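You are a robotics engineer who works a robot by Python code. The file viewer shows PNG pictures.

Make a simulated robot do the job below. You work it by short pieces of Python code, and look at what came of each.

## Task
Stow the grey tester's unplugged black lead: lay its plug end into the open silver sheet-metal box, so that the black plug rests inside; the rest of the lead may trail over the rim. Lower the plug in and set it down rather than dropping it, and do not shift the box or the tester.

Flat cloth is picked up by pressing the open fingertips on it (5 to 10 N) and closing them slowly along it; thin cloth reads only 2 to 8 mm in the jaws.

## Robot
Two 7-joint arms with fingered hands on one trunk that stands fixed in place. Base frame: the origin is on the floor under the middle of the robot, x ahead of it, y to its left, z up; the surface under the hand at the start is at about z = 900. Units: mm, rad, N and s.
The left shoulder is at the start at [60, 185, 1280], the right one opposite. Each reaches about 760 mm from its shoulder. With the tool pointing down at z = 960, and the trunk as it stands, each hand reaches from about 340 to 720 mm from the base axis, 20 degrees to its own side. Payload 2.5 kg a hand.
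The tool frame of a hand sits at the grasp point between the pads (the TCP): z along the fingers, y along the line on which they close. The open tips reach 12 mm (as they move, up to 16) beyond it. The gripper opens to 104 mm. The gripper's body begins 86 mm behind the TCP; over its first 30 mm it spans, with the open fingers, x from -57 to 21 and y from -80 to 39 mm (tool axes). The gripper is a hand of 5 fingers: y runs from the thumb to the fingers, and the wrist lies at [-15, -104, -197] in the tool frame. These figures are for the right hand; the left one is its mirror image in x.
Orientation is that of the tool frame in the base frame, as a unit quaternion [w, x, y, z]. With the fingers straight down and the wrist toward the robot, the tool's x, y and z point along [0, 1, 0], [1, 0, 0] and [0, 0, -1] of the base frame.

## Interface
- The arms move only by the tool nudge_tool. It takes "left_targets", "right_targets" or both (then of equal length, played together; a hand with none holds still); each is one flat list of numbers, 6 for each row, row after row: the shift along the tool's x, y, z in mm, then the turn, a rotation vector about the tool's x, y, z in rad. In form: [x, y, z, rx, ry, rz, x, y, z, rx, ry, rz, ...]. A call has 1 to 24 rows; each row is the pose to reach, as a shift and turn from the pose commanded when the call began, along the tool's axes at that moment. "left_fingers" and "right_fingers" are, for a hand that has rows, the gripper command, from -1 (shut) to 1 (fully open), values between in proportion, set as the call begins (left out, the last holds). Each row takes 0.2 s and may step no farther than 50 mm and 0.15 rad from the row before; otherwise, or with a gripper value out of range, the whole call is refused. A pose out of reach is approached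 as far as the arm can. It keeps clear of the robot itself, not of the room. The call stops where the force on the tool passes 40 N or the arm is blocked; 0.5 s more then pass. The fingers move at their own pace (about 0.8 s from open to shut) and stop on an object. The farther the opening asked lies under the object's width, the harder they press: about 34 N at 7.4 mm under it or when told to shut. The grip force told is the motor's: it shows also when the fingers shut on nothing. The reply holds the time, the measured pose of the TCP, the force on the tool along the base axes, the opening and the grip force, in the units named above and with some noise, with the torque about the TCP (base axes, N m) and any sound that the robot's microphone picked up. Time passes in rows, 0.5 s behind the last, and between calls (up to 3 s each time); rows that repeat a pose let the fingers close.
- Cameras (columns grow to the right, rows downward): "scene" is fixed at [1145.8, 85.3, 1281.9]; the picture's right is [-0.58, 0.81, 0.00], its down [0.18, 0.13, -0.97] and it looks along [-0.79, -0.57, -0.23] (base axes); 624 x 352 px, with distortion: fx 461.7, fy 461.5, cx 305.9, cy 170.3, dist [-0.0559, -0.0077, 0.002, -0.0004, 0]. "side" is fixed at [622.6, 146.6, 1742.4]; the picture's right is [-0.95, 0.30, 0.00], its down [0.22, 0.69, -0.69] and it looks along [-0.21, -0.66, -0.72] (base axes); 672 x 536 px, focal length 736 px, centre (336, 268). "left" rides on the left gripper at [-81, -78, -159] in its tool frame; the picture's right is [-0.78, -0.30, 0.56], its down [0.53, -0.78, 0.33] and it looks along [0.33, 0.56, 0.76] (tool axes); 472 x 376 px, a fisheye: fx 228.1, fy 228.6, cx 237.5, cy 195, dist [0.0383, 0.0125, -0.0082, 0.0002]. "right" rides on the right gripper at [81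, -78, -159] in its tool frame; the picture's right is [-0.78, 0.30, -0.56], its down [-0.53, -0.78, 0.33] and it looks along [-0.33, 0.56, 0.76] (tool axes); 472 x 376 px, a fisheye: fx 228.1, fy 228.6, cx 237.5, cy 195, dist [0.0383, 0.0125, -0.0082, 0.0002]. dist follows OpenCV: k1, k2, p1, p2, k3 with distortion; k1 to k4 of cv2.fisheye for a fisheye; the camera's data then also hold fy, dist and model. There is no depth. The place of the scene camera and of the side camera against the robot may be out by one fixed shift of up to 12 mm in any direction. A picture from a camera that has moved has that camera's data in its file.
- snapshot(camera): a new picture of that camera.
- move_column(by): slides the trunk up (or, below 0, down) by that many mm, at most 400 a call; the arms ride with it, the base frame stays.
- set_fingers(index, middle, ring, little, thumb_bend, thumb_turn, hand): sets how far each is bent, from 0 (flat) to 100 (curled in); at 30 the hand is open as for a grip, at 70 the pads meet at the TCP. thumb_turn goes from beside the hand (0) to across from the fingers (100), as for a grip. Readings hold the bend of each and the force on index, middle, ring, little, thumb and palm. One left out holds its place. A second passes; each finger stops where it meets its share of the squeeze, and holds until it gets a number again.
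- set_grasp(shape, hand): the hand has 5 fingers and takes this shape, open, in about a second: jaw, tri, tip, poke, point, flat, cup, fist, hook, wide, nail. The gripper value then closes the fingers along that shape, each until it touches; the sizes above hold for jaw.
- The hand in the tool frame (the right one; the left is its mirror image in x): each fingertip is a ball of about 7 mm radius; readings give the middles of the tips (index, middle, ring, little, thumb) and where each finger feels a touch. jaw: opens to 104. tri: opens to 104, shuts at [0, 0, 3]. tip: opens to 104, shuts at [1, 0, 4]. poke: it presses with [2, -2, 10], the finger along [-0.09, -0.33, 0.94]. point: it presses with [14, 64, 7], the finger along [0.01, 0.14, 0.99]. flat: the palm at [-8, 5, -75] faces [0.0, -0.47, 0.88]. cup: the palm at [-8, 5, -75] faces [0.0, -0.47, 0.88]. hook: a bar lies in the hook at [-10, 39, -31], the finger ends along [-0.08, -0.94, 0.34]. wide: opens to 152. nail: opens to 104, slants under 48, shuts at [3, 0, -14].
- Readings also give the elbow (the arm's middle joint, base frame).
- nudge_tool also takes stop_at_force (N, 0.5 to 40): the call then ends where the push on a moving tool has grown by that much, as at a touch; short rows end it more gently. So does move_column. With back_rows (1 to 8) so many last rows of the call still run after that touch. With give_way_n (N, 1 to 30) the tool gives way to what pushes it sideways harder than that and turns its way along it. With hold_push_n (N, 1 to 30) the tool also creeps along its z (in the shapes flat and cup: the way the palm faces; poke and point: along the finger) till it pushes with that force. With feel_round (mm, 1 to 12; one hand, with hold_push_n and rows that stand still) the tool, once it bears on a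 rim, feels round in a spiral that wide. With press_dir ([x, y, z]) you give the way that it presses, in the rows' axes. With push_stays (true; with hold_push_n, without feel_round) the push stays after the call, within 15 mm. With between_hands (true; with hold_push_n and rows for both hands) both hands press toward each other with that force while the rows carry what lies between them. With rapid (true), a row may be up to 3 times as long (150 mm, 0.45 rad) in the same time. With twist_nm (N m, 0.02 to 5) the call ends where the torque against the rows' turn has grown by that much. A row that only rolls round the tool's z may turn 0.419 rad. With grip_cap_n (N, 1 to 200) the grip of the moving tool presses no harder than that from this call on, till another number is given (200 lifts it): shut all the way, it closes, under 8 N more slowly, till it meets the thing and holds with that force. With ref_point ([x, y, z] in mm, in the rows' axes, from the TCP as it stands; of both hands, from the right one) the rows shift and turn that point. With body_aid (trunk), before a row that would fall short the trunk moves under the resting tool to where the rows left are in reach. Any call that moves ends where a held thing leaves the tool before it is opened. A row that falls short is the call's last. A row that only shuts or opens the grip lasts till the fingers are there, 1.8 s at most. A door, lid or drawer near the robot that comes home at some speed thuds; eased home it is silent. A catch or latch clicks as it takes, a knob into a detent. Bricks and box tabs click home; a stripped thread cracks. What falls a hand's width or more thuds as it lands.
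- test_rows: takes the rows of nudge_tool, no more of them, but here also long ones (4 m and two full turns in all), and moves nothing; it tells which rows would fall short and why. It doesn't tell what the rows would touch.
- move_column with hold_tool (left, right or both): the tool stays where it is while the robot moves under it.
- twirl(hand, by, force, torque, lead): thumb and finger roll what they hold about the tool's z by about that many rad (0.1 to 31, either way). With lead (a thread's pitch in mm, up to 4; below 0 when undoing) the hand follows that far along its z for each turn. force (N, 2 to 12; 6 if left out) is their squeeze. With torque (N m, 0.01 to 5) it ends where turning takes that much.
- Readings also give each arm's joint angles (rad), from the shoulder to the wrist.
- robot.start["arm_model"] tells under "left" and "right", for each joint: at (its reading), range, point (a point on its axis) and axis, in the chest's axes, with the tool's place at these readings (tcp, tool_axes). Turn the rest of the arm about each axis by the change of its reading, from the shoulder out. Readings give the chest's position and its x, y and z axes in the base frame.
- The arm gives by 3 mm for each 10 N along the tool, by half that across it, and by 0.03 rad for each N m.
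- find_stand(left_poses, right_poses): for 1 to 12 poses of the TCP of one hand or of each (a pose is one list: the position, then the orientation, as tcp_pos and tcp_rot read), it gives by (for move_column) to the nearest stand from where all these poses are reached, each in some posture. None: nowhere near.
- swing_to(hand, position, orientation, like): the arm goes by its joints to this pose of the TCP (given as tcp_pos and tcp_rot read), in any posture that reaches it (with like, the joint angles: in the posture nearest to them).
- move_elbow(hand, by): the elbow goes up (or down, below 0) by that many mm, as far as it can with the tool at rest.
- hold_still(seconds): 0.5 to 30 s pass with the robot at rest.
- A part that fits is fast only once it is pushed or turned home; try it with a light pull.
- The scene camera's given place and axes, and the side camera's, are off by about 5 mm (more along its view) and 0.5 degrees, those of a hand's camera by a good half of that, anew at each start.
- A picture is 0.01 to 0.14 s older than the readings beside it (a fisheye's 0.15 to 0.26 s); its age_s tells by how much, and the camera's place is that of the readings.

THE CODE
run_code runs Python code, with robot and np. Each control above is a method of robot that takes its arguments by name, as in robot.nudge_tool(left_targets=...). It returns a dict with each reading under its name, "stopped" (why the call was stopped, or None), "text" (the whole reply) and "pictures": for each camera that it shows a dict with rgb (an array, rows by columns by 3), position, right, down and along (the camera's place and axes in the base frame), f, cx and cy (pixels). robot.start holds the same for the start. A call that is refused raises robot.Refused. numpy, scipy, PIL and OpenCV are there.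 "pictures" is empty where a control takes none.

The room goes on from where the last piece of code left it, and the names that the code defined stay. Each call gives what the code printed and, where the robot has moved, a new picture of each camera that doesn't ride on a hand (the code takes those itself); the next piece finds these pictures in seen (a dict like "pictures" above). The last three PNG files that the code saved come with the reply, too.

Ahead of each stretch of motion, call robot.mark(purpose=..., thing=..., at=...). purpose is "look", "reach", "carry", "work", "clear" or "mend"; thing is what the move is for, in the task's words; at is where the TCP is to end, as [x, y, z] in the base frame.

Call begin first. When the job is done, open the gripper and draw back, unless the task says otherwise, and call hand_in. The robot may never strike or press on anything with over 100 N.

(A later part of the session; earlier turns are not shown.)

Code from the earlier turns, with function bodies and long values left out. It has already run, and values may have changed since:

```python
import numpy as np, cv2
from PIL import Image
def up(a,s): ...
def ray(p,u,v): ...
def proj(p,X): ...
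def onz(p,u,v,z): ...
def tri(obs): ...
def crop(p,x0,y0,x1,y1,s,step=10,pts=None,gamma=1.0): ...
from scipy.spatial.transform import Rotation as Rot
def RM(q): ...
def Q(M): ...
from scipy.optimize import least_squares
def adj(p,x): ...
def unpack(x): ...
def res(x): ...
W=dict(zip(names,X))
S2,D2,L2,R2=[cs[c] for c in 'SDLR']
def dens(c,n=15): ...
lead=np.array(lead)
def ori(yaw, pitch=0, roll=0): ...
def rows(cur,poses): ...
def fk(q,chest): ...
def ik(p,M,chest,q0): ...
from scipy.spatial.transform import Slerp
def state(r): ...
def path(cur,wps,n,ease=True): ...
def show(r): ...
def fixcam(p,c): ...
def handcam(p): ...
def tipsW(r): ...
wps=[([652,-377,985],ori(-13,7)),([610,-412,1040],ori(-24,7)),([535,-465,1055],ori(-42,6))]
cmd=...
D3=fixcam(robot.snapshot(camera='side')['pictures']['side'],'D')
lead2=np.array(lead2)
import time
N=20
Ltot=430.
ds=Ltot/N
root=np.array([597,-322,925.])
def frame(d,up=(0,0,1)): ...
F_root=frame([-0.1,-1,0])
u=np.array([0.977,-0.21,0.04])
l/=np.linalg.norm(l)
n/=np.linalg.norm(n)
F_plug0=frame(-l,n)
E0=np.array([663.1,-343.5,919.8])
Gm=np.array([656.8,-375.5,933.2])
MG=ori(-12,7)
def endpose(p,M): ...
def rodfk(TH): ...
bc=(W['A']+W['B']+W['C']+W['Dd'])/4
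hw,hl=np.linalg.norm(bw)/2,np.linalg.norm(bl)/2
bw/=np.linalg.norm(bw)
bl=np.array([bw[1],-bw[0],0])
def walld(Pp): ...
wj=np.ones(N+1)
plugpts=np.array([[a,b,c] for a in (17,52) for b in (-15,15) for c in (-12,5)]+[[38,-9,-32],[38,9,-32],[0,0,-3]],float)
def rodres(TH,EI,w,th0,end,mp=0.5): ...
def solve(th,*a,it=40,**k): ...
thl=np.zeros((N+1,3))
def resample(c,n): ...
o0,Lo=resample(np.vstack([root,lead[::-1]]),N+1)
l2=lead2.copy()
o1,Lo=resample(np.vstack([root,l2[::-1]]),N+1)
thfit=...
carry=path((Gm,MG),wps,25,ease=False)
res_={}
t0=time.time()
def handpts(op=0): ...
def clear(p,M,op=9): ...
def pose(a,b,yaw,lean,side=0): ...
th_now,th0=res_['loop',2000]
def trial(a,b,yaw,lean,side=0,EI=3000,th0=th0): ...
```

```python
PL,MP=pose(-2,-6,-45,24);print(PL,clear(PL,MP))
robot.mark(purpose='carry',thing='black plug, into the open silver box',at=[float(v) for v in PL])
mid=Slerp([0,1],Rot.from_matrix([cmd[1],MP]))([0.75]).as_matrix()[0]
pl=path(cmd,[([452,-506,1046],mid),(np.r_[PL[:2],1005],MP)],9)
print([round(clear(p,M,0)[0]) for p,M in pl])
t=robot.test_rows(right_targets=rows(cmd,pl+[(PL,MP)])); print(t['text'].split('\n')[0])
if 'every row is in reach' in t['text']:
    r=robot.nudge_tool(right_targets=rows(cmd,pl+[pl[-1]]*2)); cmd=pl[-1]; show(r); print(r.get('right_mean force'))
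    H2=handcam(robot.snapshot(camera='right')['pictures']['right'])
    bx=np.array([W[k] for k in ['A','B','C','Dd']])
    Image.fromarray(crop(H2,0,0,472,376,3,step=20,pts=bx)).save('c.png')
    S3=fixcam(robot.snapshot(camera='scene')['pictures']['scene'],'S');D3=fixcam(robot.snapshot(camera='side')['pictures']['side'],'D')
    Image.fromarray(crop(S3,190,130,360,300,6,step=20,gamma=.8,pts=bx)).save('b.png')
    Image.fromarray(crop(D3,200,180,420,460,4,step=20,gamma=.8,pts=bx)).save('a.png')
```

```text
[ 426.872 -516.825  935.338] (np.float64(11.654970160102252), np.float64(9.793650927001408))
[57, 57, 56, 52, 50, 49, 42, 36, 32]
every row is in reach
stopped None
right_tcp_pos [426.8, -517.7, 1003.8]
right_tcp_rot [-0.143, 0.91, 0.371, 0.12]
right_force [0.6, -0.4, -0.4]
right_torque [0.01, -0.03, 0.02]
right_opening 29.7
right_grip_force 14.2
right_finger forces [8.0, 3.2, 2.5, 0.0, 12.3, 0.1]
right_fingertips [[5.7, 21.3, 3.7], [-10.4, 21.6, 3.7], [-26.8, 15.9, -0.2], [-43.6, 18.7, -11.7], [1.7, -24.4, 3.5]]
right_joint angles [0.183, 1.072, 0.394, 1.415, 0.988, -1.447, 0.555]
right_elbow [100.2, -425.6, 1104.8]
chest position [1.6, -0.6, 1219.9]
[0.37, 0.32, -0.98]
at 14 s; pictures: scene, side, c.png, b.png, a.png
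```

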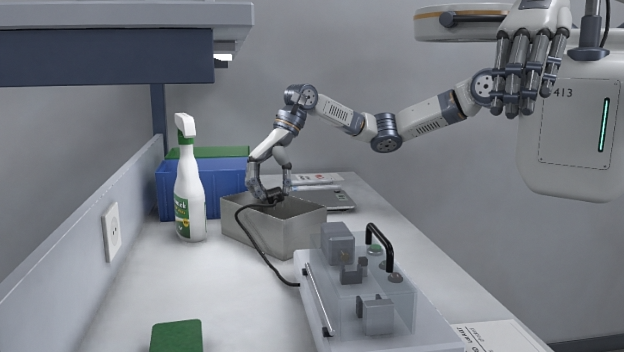

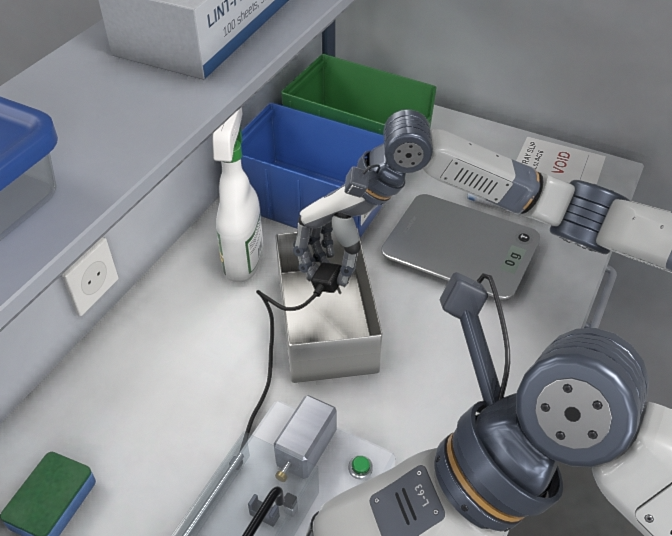

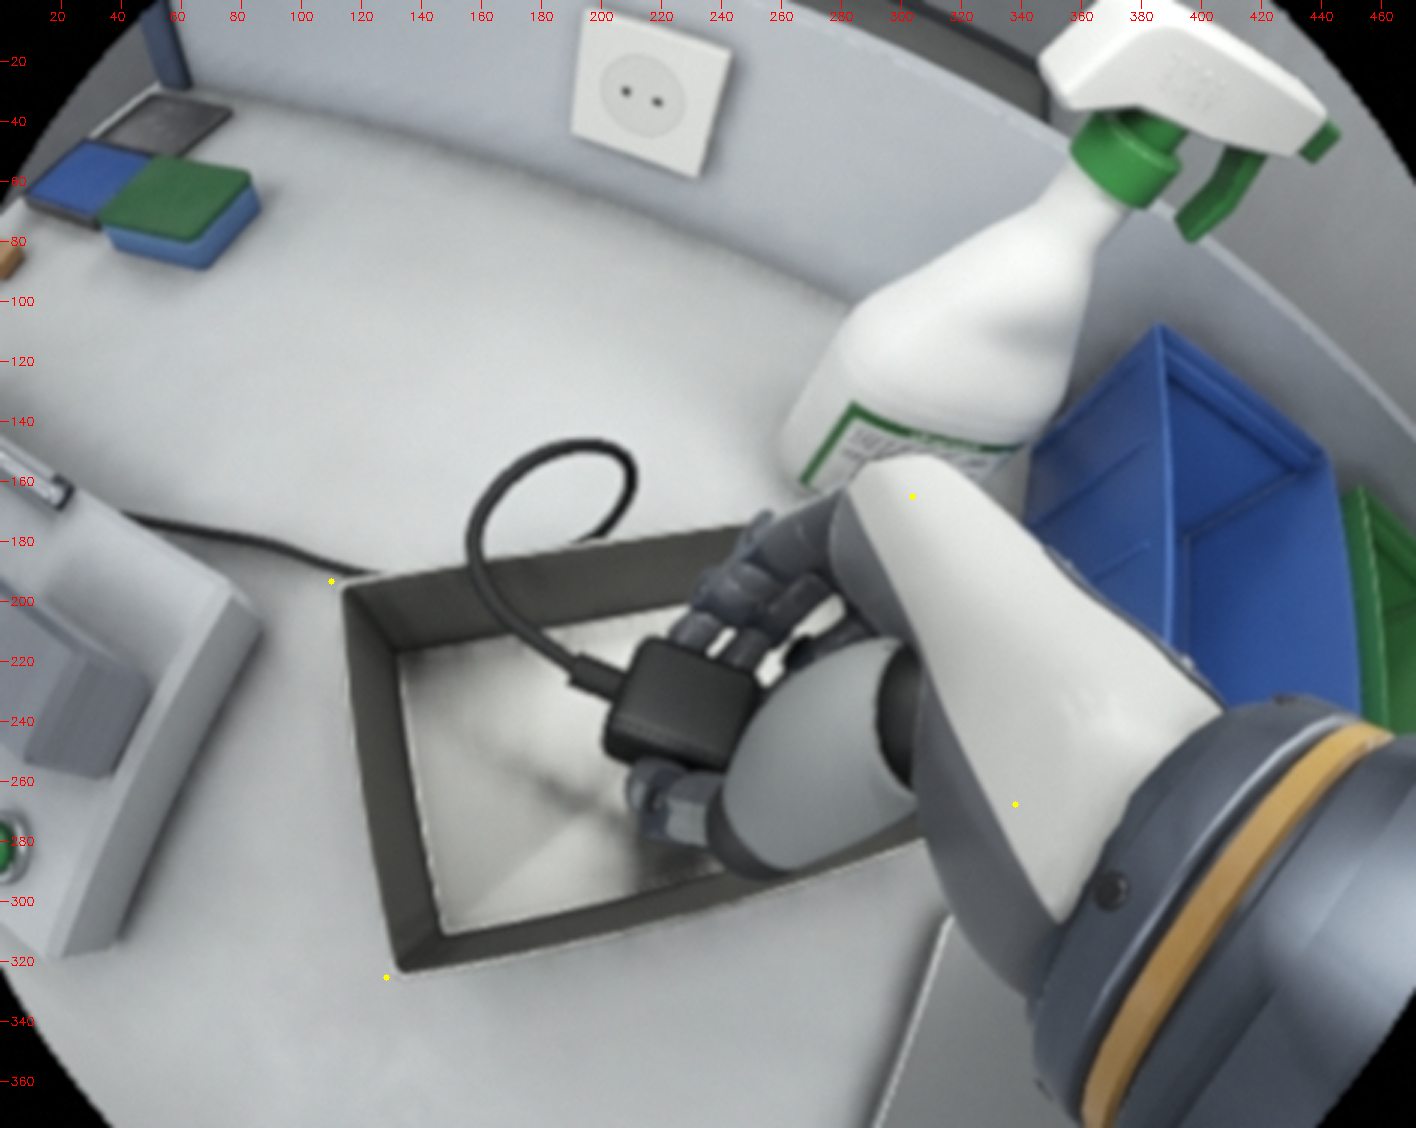

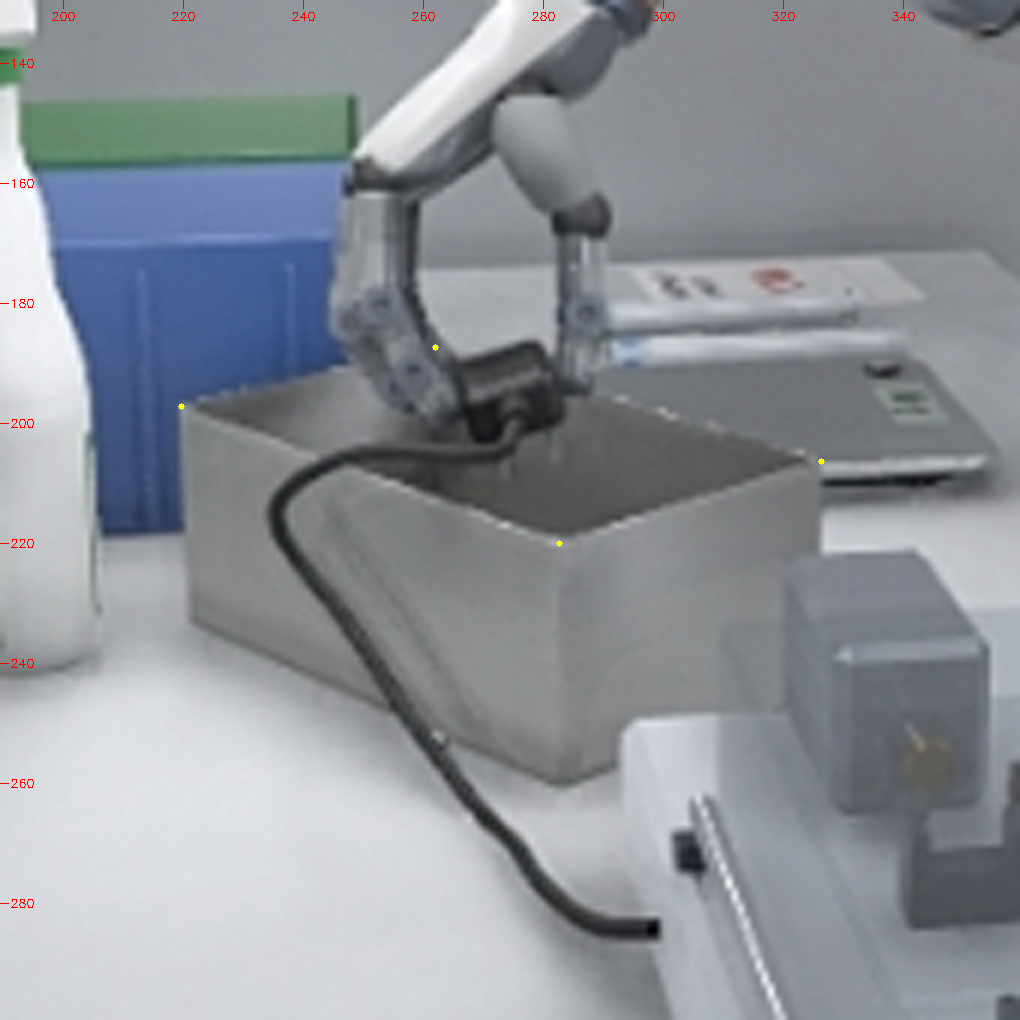

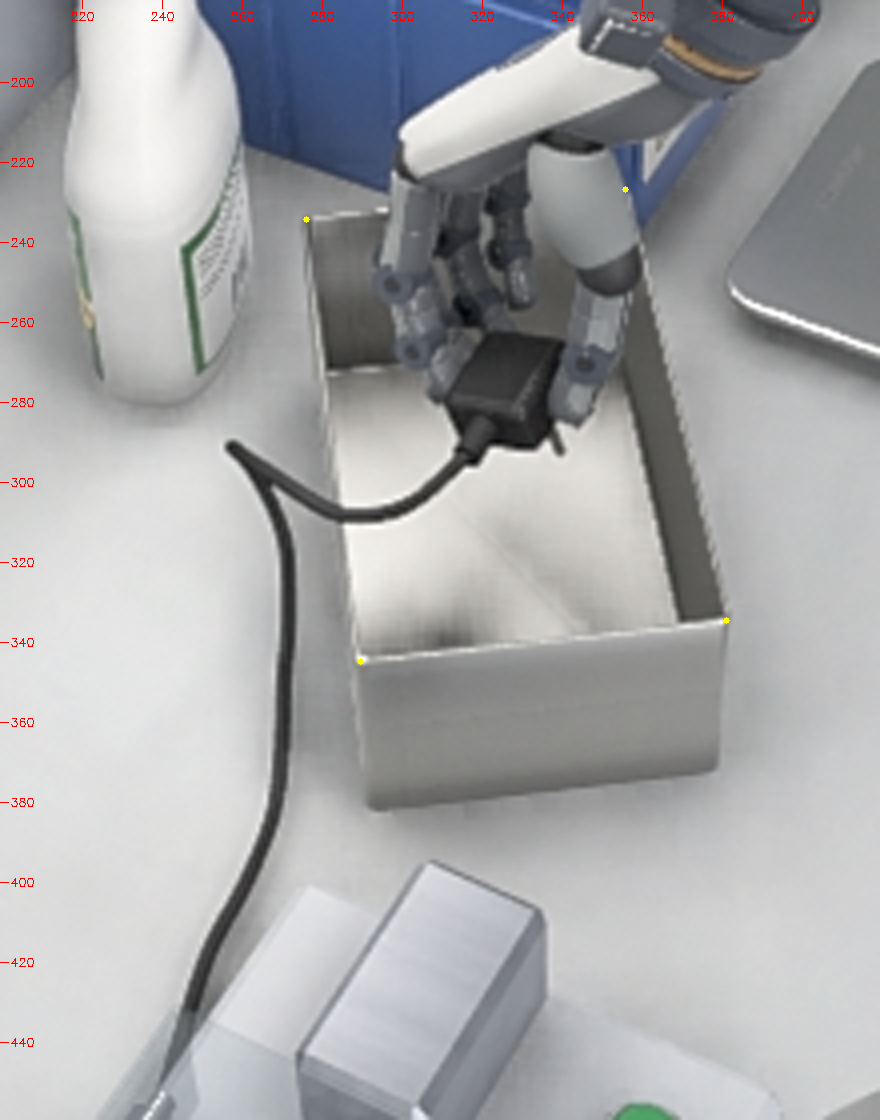

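```python
def look(tag=''):
    global H2,S3,D3
    H2=handcam(robot.snapshot(camera='right')['pictures']['right'])
    S3=fixcam(robot.snapshot(camera='scene')['pictures']['scene'],'S');D3=fixcam(robot.snapshot(camera='side')['pictures']['side'],'D')
    Image.fromarray(crop(H2,40,90,360,376,4,step=20,pts=bx,gamma=.8)).save('c.png')
    Image.fromarray(crop(S3,190,130,360,300,6,step=20,gamma=.8,pts=bx)).save('b.png')
    Image.fromarray(crop(D3,200,180,420,460,4,step=20,gamma=.8,pts=bx)).save('a.png')
tgt=(np.r_[PL[:2]+[0,0.5],950],MP)
pl=path(cmd,[tgt],10,ease=False)
r=robot.nudge_tool(right_targets=rows(cmd,pl+[pl[-1]]*2),stop_at_force=3.0); show(r); print(r.get('right_mean force'))
cmd=pl[-1] if r['stopped'] is None else state(r)
look()
```

```text
stopped None
right_tcp_pos [427.7, -516.9, 951.8]
right_tcp_rot [-0.145, 0.908, 0.372, 0.124]
right_force [-0.2, 0.5, 0.4]
right_torque [0.04, -0.09, 0.02]
right_opening 29.1
right_grip_force 14.5
right_finger forces [7.5, 4.4, 0.0, 0.0, 12.0, 0.1]
right_fingertips [[5.7, 21.3, 3.7], [-11.0, 22.8, 3.9], [-27.4, 14.0, 0.4], [-43.6, 18.7, -11.7], [-1.2, -23.5, 3.4]]
right_joint angles [0.105, 0.977, 0.405, 1.386, 0.944, -1.326, 0.51]
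right_elbow [93.6, -412.9, 1080.4]
chest position [1.5, -0.6, 1219.9]
[-0.14, 0.26, 0.42]
at 17 s; pictures: scene, side, c.png, b.png, a.png
```

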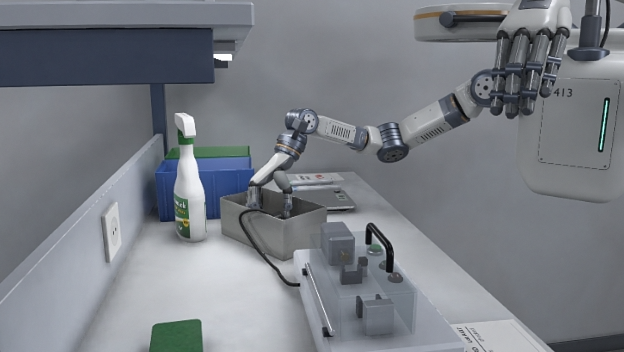

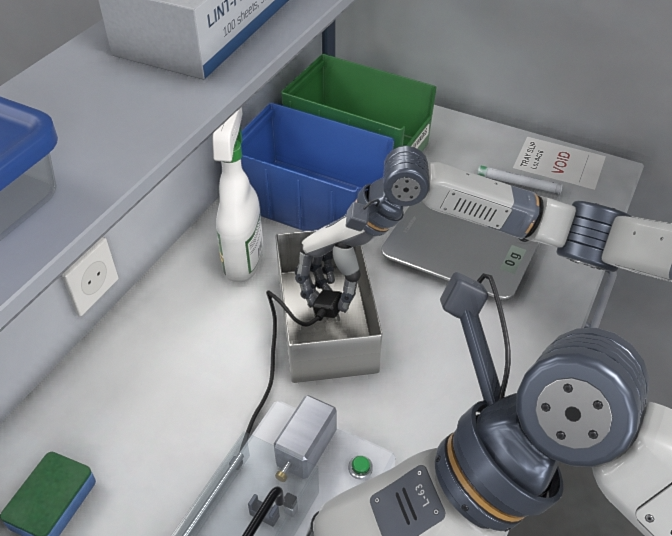

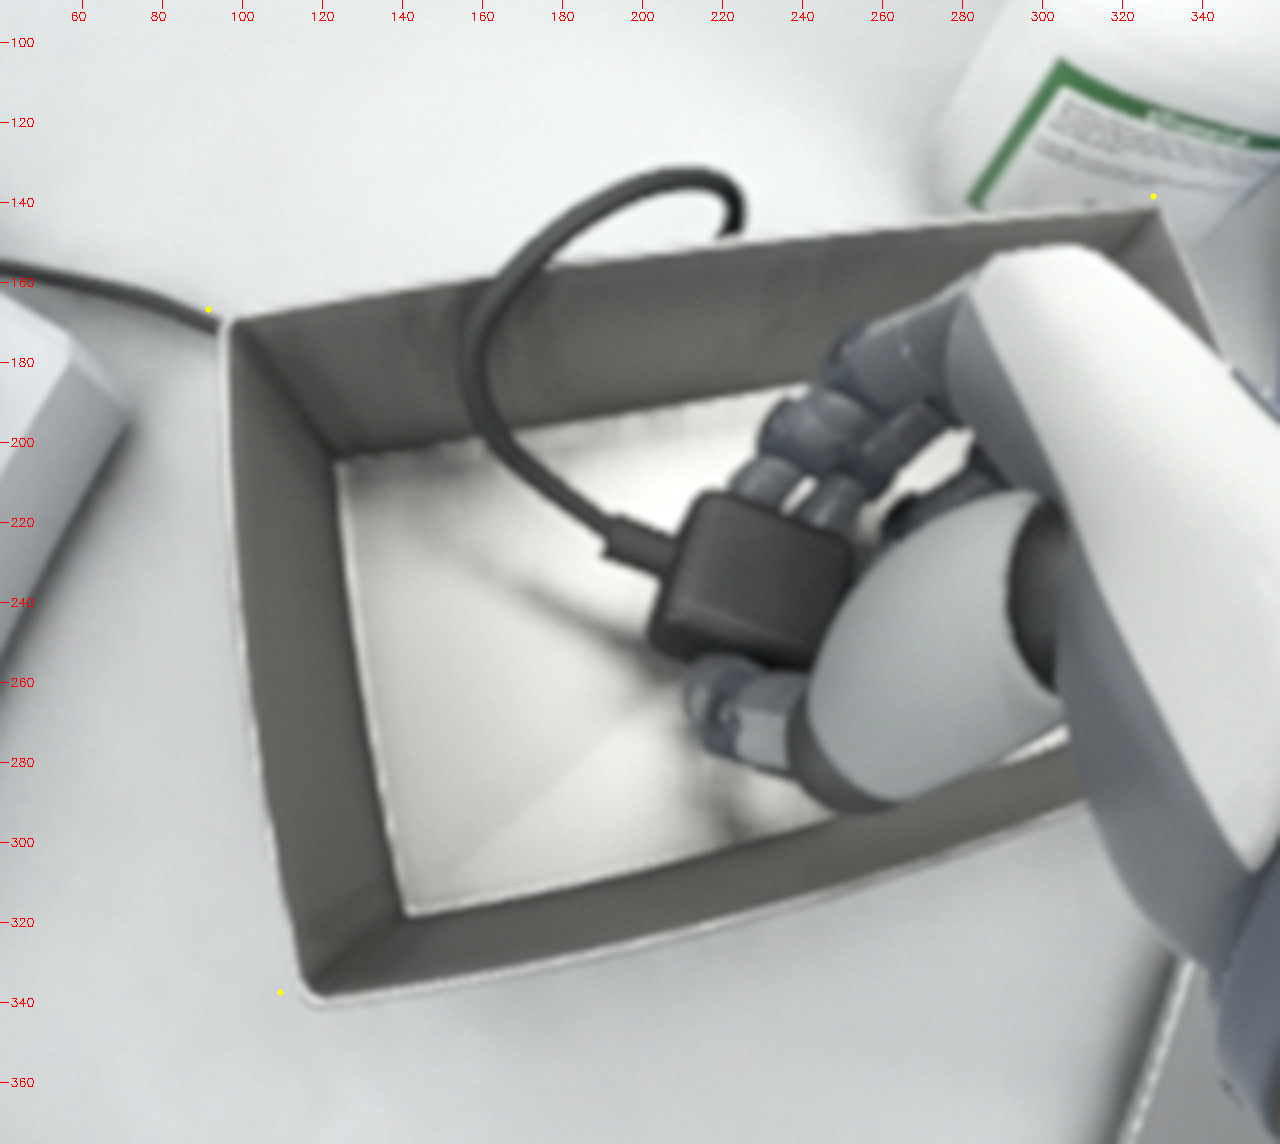

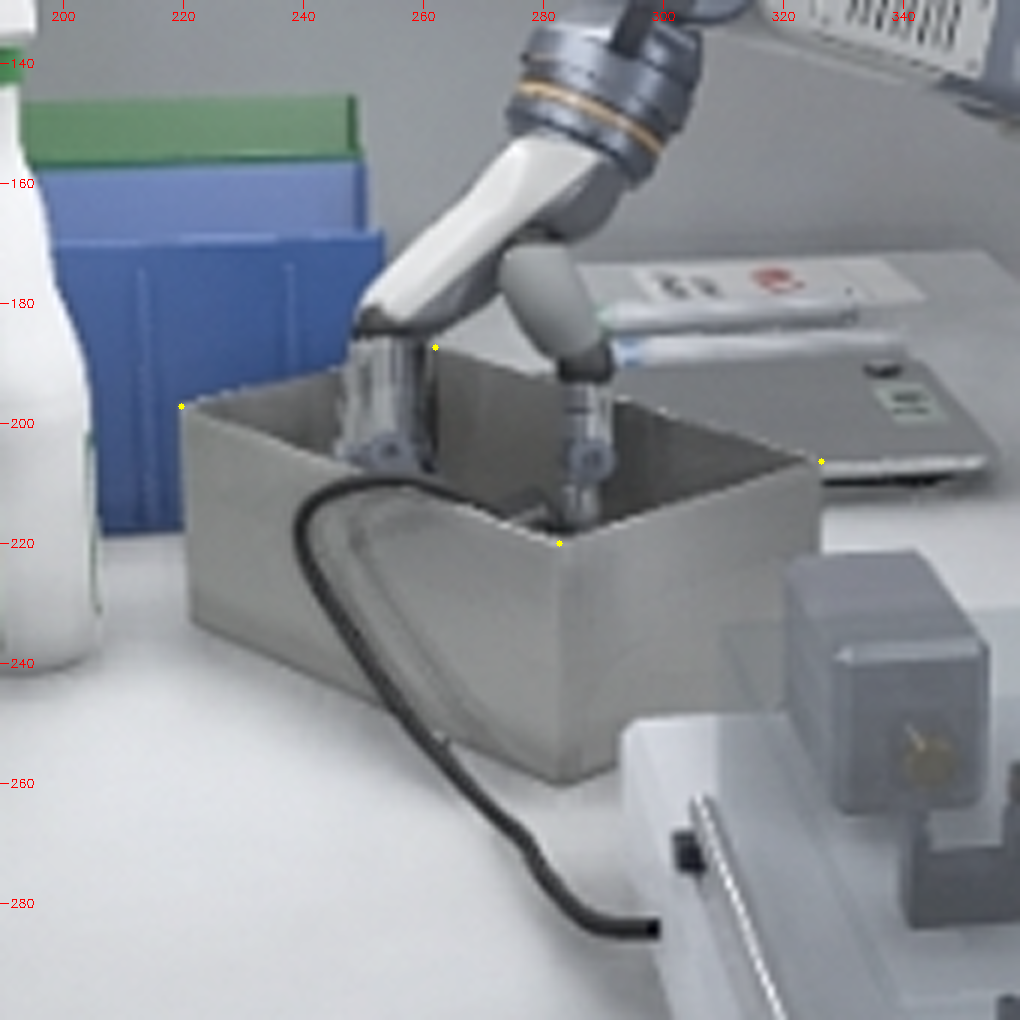

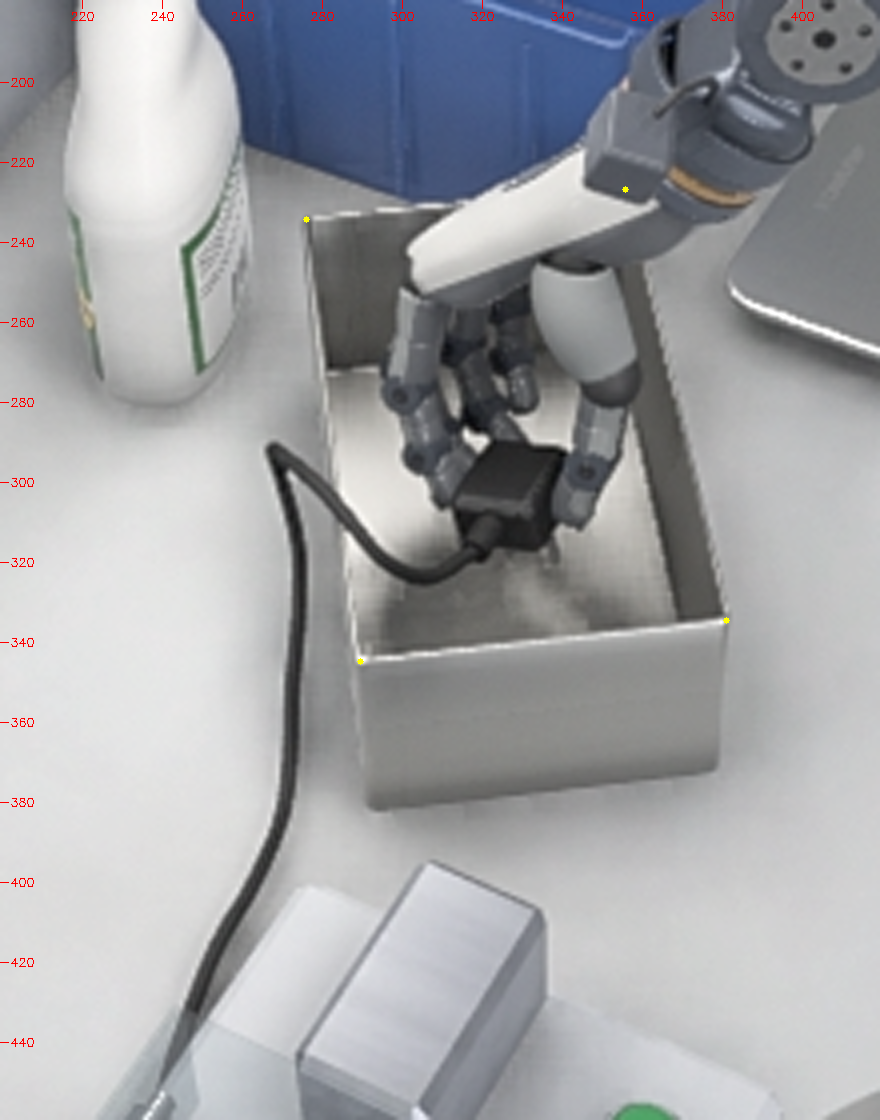

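```python
_rodres=rodres
def rodres(TH,EI,w,th0,end,mp=0.5,anchor=None):
    r=_rodres(TH,EI,w,th0,end,mp)
    ps,Fe=rodfk(TH);ex=[r]
    if end is None:
        pp=ps[:,-1,None]+np.einsum('bij,kj->bki',Fe,plugpts)
        ex+=[np.maximum(np.abs((pp-bc)@bw)-hw+4,0),np.maximum(np.abs((pp-bc)@bl)-hl+4,0)]
    if anchor is not None: ex.append(0.2*(ps[:,anchor[0]]-anchor[1]))
    return np.concatenate(ex,1)
start1=(np.array([535,-465,1055.]),ori(-42,6))
for EI in (3000,5000,8000):
  for nm,t0_ in [('loop',thfit),('half',thfit*.6)]:
    th=th_now
    for pp,MM in path(start1,[(np.r_[PL[:2],1030],MP)],15,ease=False)+path((np.r_[PL[:2],1030],MP),[(np.r_[PL[:2],951],MP)],40,ease=False):
        th,rr=solve(th,EI,3e-4,t0_,endpose(pp,MM),it=8)
    F1=2*rr[-6:-3]
    for pp,MM in path((np.r_[PL[:2],951],MP),[(PL,MP)],8,ease=False): th,rr=solve(th,EI,3e-4,t0_,endpose(pp,MM),it=8)
    ps=rodfk(th[None])[0][0];k=walld(ps).argmin()
    out=[]
    for anc in (None,(k,ps[k])):
        thr,_=solve(th,EI,3e-4,t0_,None,it=300,mp=0.75,anchor=anc);psr,Fe=rodfk(thr[None]);com=psr[0,-1]+Fe[0]@[35,0,-5]
        low=(psr[0,-1]+plugpts@Fe[0].T)[:,2]
        out.append((np.round([(com-bc)@bw,(com-bc)@bl,com[2]]),Fe[0][:,0].round(1),'low',low.min().round(1),'floorN',(4*np.maximum(904-low,0)).sum().round(2)))
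    print(EI,nm,'F@951',F1.round(2),'rim',ps[k].round(),k);[print('     ',o) for o in out]
```

```text
3000 loop F@951 [-0.01  0.23  0.62] rim [ 494. -462.  987.] 16
      (array([ 39., -77., 923.]), array([-0.1, -0.4, -0.9]), 'low', np.float64(903.9), 'floorN', np.float64(0.53))
      (array([ 31., -17., 924.]), array([-0.5, -0.8, -0.2]), 'low', np.float64(903.9), 'floorN', np.float64(0.82))
3000 half F@951 [-0.18  0.19  0.65] rim [ 496. -455.  987.] 16
      (array([ 41., -73., 921.]), array([-0.,  0., -1.]), 'low', np.float64(903.9), 'floorN', np.float64(0.64))
      (array([-19., -76., 925.]), array([-0.6, -0.3, -0.7]), 'low', np.float64(903.8), 'floorN', np.float64(1.12))
5000 loop F@951 [0.06 0.38 1.05] rim [ 494. -462.  987.] 16
      (array([ 40., -77., 924.]), array([-0.1, -0.5, -0.9]), 'low', np.float64(903.9), 'floorN', np.float64(0.43))
      (array([ 31., -27., 925.]), array([-0.5, -0.8, -0.3]), 'low', np.float64(903.8), 'floorN', np.float64(0.99))
5000 half F@951 [-0.27  0.31  1.08] rim [ 496. -454.  987.] 16
      (array([ 39., -73., 923.]), array([-0.1,  0. , -1. ]), 'low', np.float64(903.9), 'floorN', np.float64(0.48))
      (array([  0., -77., 924.]), array([-0.4, -0.4, -0.8]), 'low', np.float64(903.7), 'floorN', np.float64(1.35))
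8000 loop F@951 [0.2  0.61 1.68] rim [ 495. -462.  987.] 16
      (array([ 40., -77., 924.]), array([-0.1, -0.5, -0.9]), 'low', np.float64(903.9), 'floorN', np.float64(0.21))
      (array([ 37., -57., 924.]), array([-0.1, -0.6, -0.8]), 'low', np.float64(903.8), 'floorN', np.float64(1.44))
8000 half F@951 [-0.35  0.49  1.7 ] rim [ 496. -454.  986.] 16
      (array([ 38., -80., 924.]), array([-0.3, -0.6, -0.8]), 'low', np.float64(903.9), 'floorN', np.float64(0.23))
      (array([ 23., -75., 922.]), array([-0.1, -0.3, -0.9]), 'low', np.float64(903.6), 'floorN', np.float64(1.62))
at 17 s; pictures: none, as the robot has not moved
```

```python
tgt=(np.r_[cmd[0][:2],926],MP)
pl=path(cmd,[tgt],16,ease=False)
r=robot.nudge_tool(right_targets=rows(cmd,pl),stop_at_force=2.5); show(r); print(r['text'][:300]); print(r.get('right_mean force'),r.get('right_touch'))
cmd=pl[-1] if r['stopped'] is None else state(r)
look()
```

```text
stopped stopped in row 11 (right hand): the force on the tool changed by as much as was asked; the commanded pose now lies on the row's line, as far along as the tool got
right_tcp_pos [427.8, -515.6, 939.7]
right_tcp_rot [-0.145, 0.908, 0.372, 0.124]
right_force [-1.0, 0.0, 1.3]
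right_torque [0.03, -0.1, 0.03]
right_opening 29.1
right_grip_force 13.8
right_finger forces [7.4, 4.5, 0.0, 0.1, 12.9, 0.1]
right_fingertips [[5.7, 21.3, 3.7], [-11.0, 22.8, 3.9], [-27.4, 14.0, 0.4], [-43.6, 18.7, -11.7], [-0.2, -23.8, 2.5]]
right_joint angles [0.101, 0.96, 0.394, 1.368, 0.934, -1.299, 0.496]
right_elbow [91.2, -413.3, 1072.2]
chest position [1.4, -0.4, 1219.9]
time_s: 19.4
left_tcp_pos: [540.2, -33.1, 1226.5]
left_tcp_rot: [0.0, 0.707, 0.707, -0.001]
left_force: [0.7, 0.7, -0.3]
left_torque: [0.0, -0.01, 0.0]
left_opening: 103.7
left_grip_force: 0.1
left_shape: jaw
left_bend: [30.0, 30.0, 30.0, 30.0, 30.0, 97.0]
left_finger forces: [0.0, 0.1, 0.0, 0.1, 0.
None [[6.2, 17.4, 3.6], [-10.8, 17.7, 4.4], None, None, [0.2, -18.4, 3.0]]
at 20 s; pictures: scene, side, c.png, b.png, a.png
```

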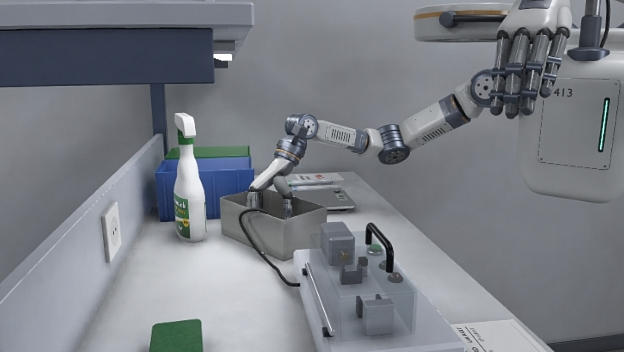

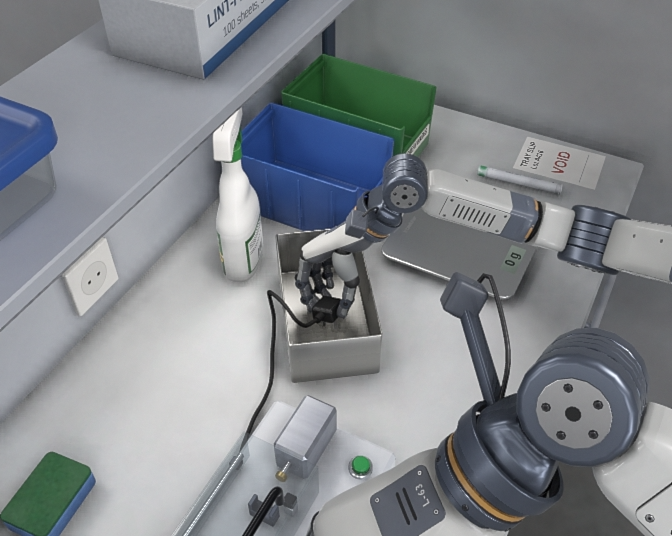

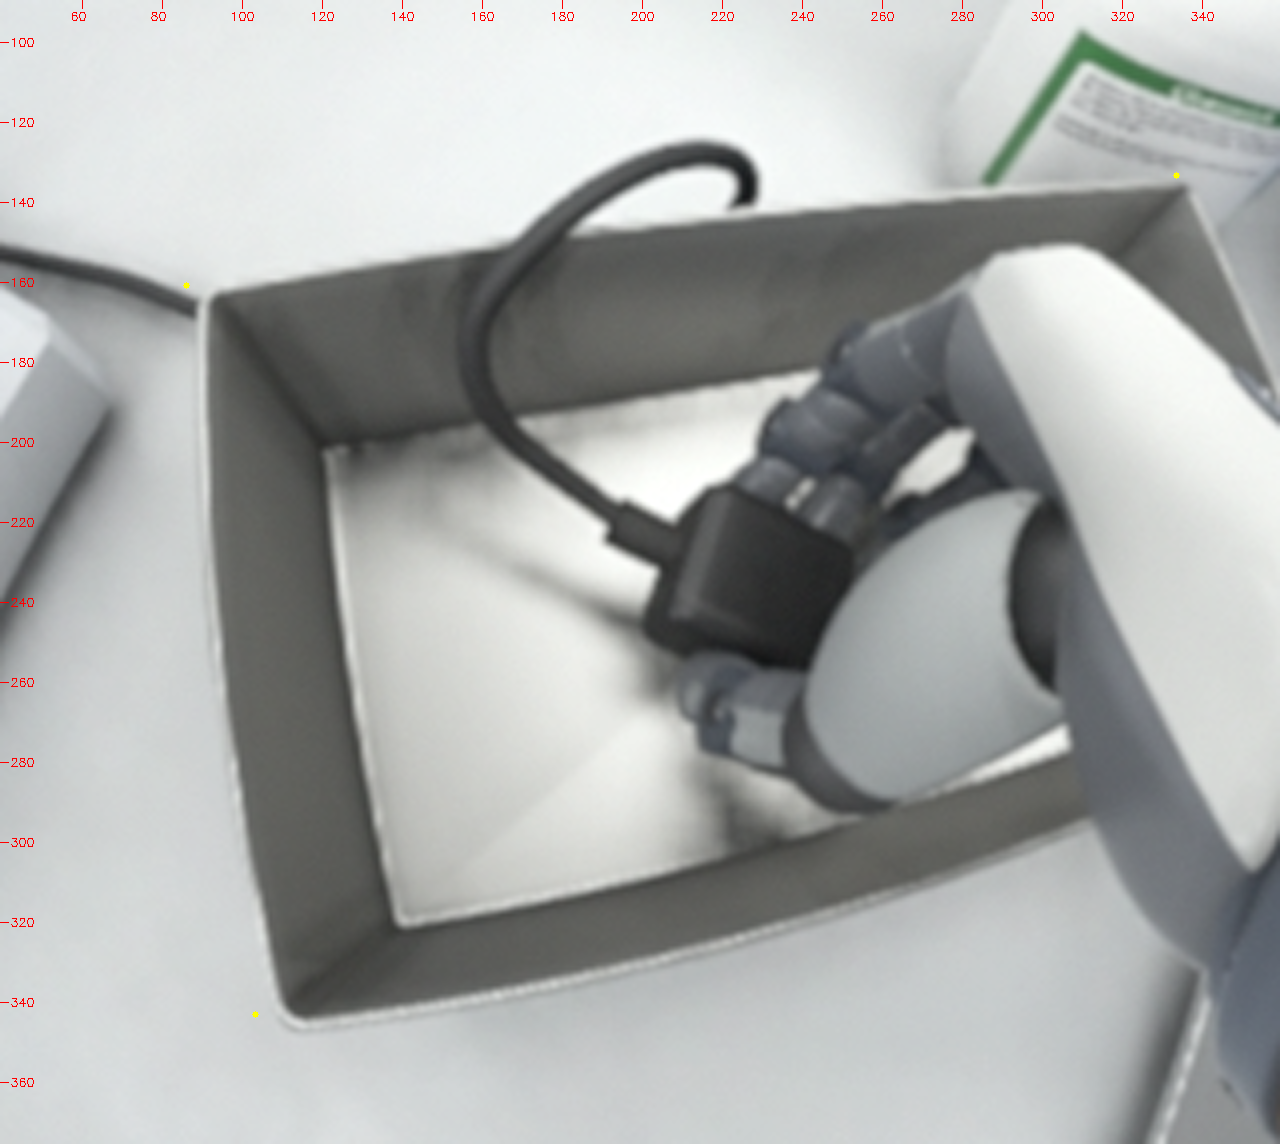

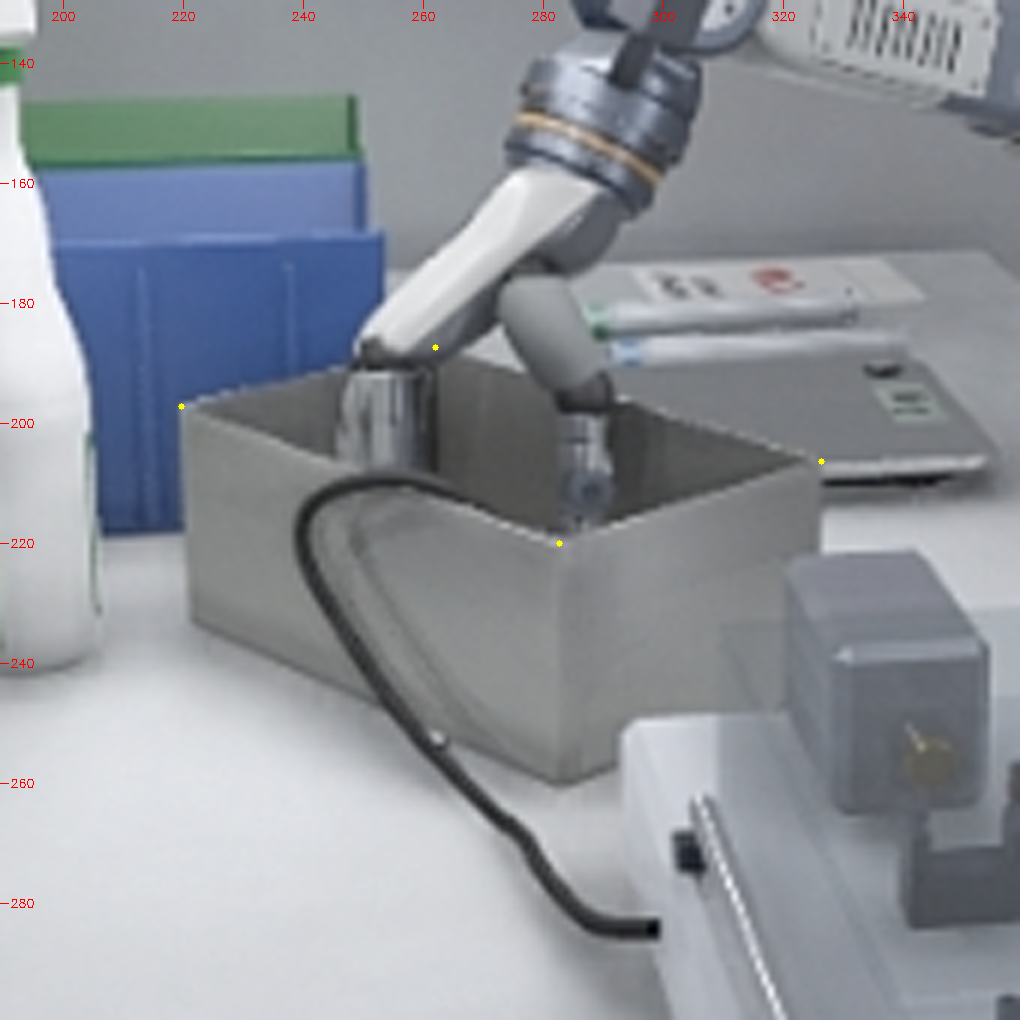

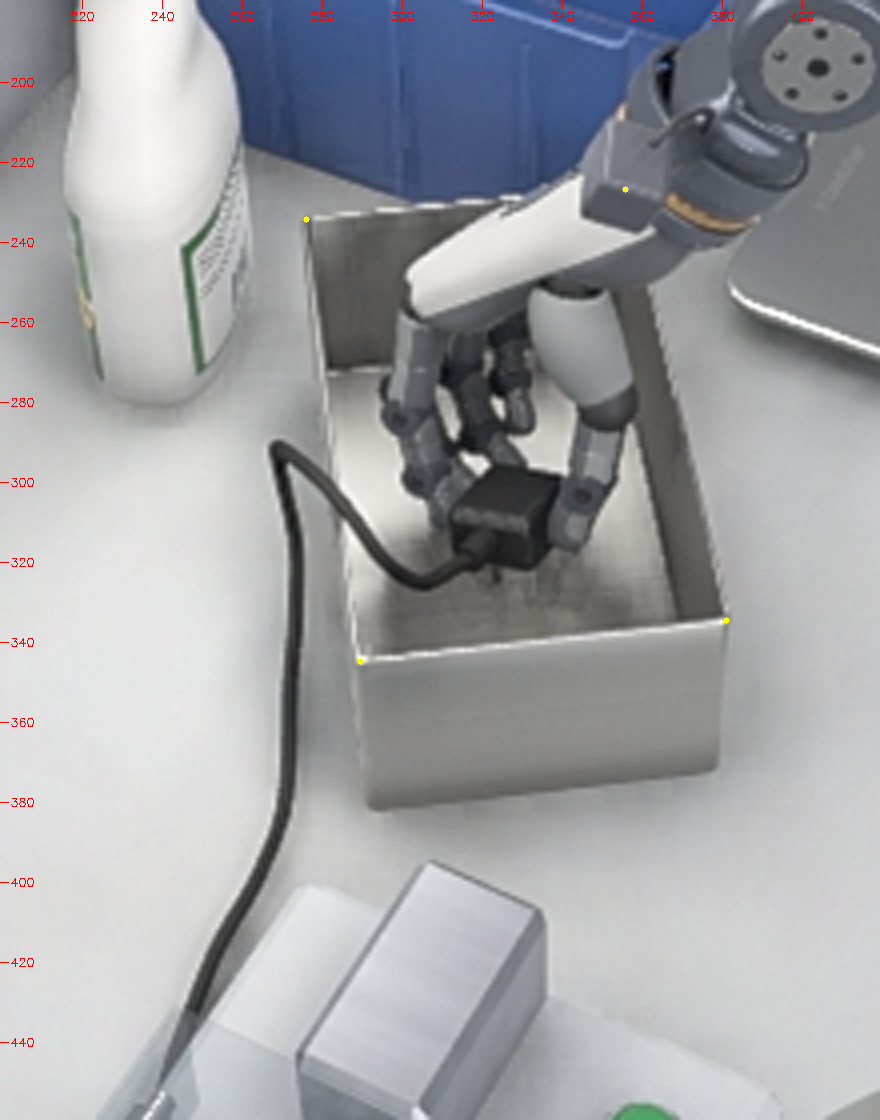

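```python
print('pin on floor?',onz(D3,323.5,325,905))
cur=(cmd[0],MP)
for cap in (8,4.5):
    tgt=(cur[0]+4*bl+[0,0,-3.5],MP)
    pl=path(cur,[tgt],3,ease=False)
    r=robot.nudge_tool(right_targets=rows(cur,pl),stop_at_force=3.0,grip_cap_n=cap); show(r); print(r.get('right_touch'))
    cur=pl[-1] if r['stopped'] is None else (state(r)[0],MP)
    if r['stopped'] is not None and 'force' not in r['stopped']: break
cmd=cur
look()
Image.fromarray(crop(D3,280,260,380,350,10,step=10,gamma=.6)).save('b.png')
```

```text
pin on floor? [ 434.394 -512.523  905.   ]
stopped stopped in row 3 (right hand): the force on the tool changed by as much as was asked; the commanded pose now lies on the row's line, as far along as the tool got
right_tcp_pos [428.1, -518.8, 937.7]
right_tcp_rot [-0.144, 0.908, 0.372, 0.123]
right_force [-0.7, -0.2, 1.2]
right_torque [0.02, -0.07, 0.04]
right_opening 29.0
right_grip_force 8.4
right_finger forces [4.0, 3.1, 0.1, 0.0, 7.6, 0.0]
right_fingertips [[5.9, 20.6, 4.2], [-10.9, 21.8, 4.2], [-27.4, 15.0, -0.3], [-43.6, 18.7, -11.7], [-0.1, -25.4, 2.1]]
right_joint angles [0.106, 0.96, 0.393, 1.354, 0.935, -1.293, 0.487]
right_elbow [95.2, -413.8, 1074.9]
chest position [1.3, -0.4, 1219.9]
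[[5.7, 15.3, 4.5], [-11.4, 16.7, 4.1], None, None, [0.0, -19.5, 2.6]]
stopped None
right_tcp_pos [426.4, -522.0, 933.1]
right_tcp_rot [-0.144, 0.908, 0.372, 0.125]
right_force [-1.4, 0.5, 2.9]
right_torque [0.03, -0.01, 0.03]
right_opening 30.4
right_grip_force 4.8
right_finger forces [2.5, 1.8, 0.1, 0.0, 5.5, 0.0]
right_fingertips [[5.9, 20.6, 4.2], [-11.5, 21.2, 2.8], [-27.4, 15.0, -0.3], [-43.6, 18.7, -11.7], [0.2, -26.7, 3.2]]
right_joint angles [0.108, 0.958, 0.393, 1.332, 0.939, -1.279, 0.468]
right_elbow [91.2, -409.2, 1074.6]
chest position [1.2, -0.3, 1219.9]
[[6.9, 15.4, 4.0], [-11.1, 15.8, 4.2], None, None, [1.2, -20.9, 3.5]]
at 25 s; pictures: scene, side, c.png, a.png, b.png
```

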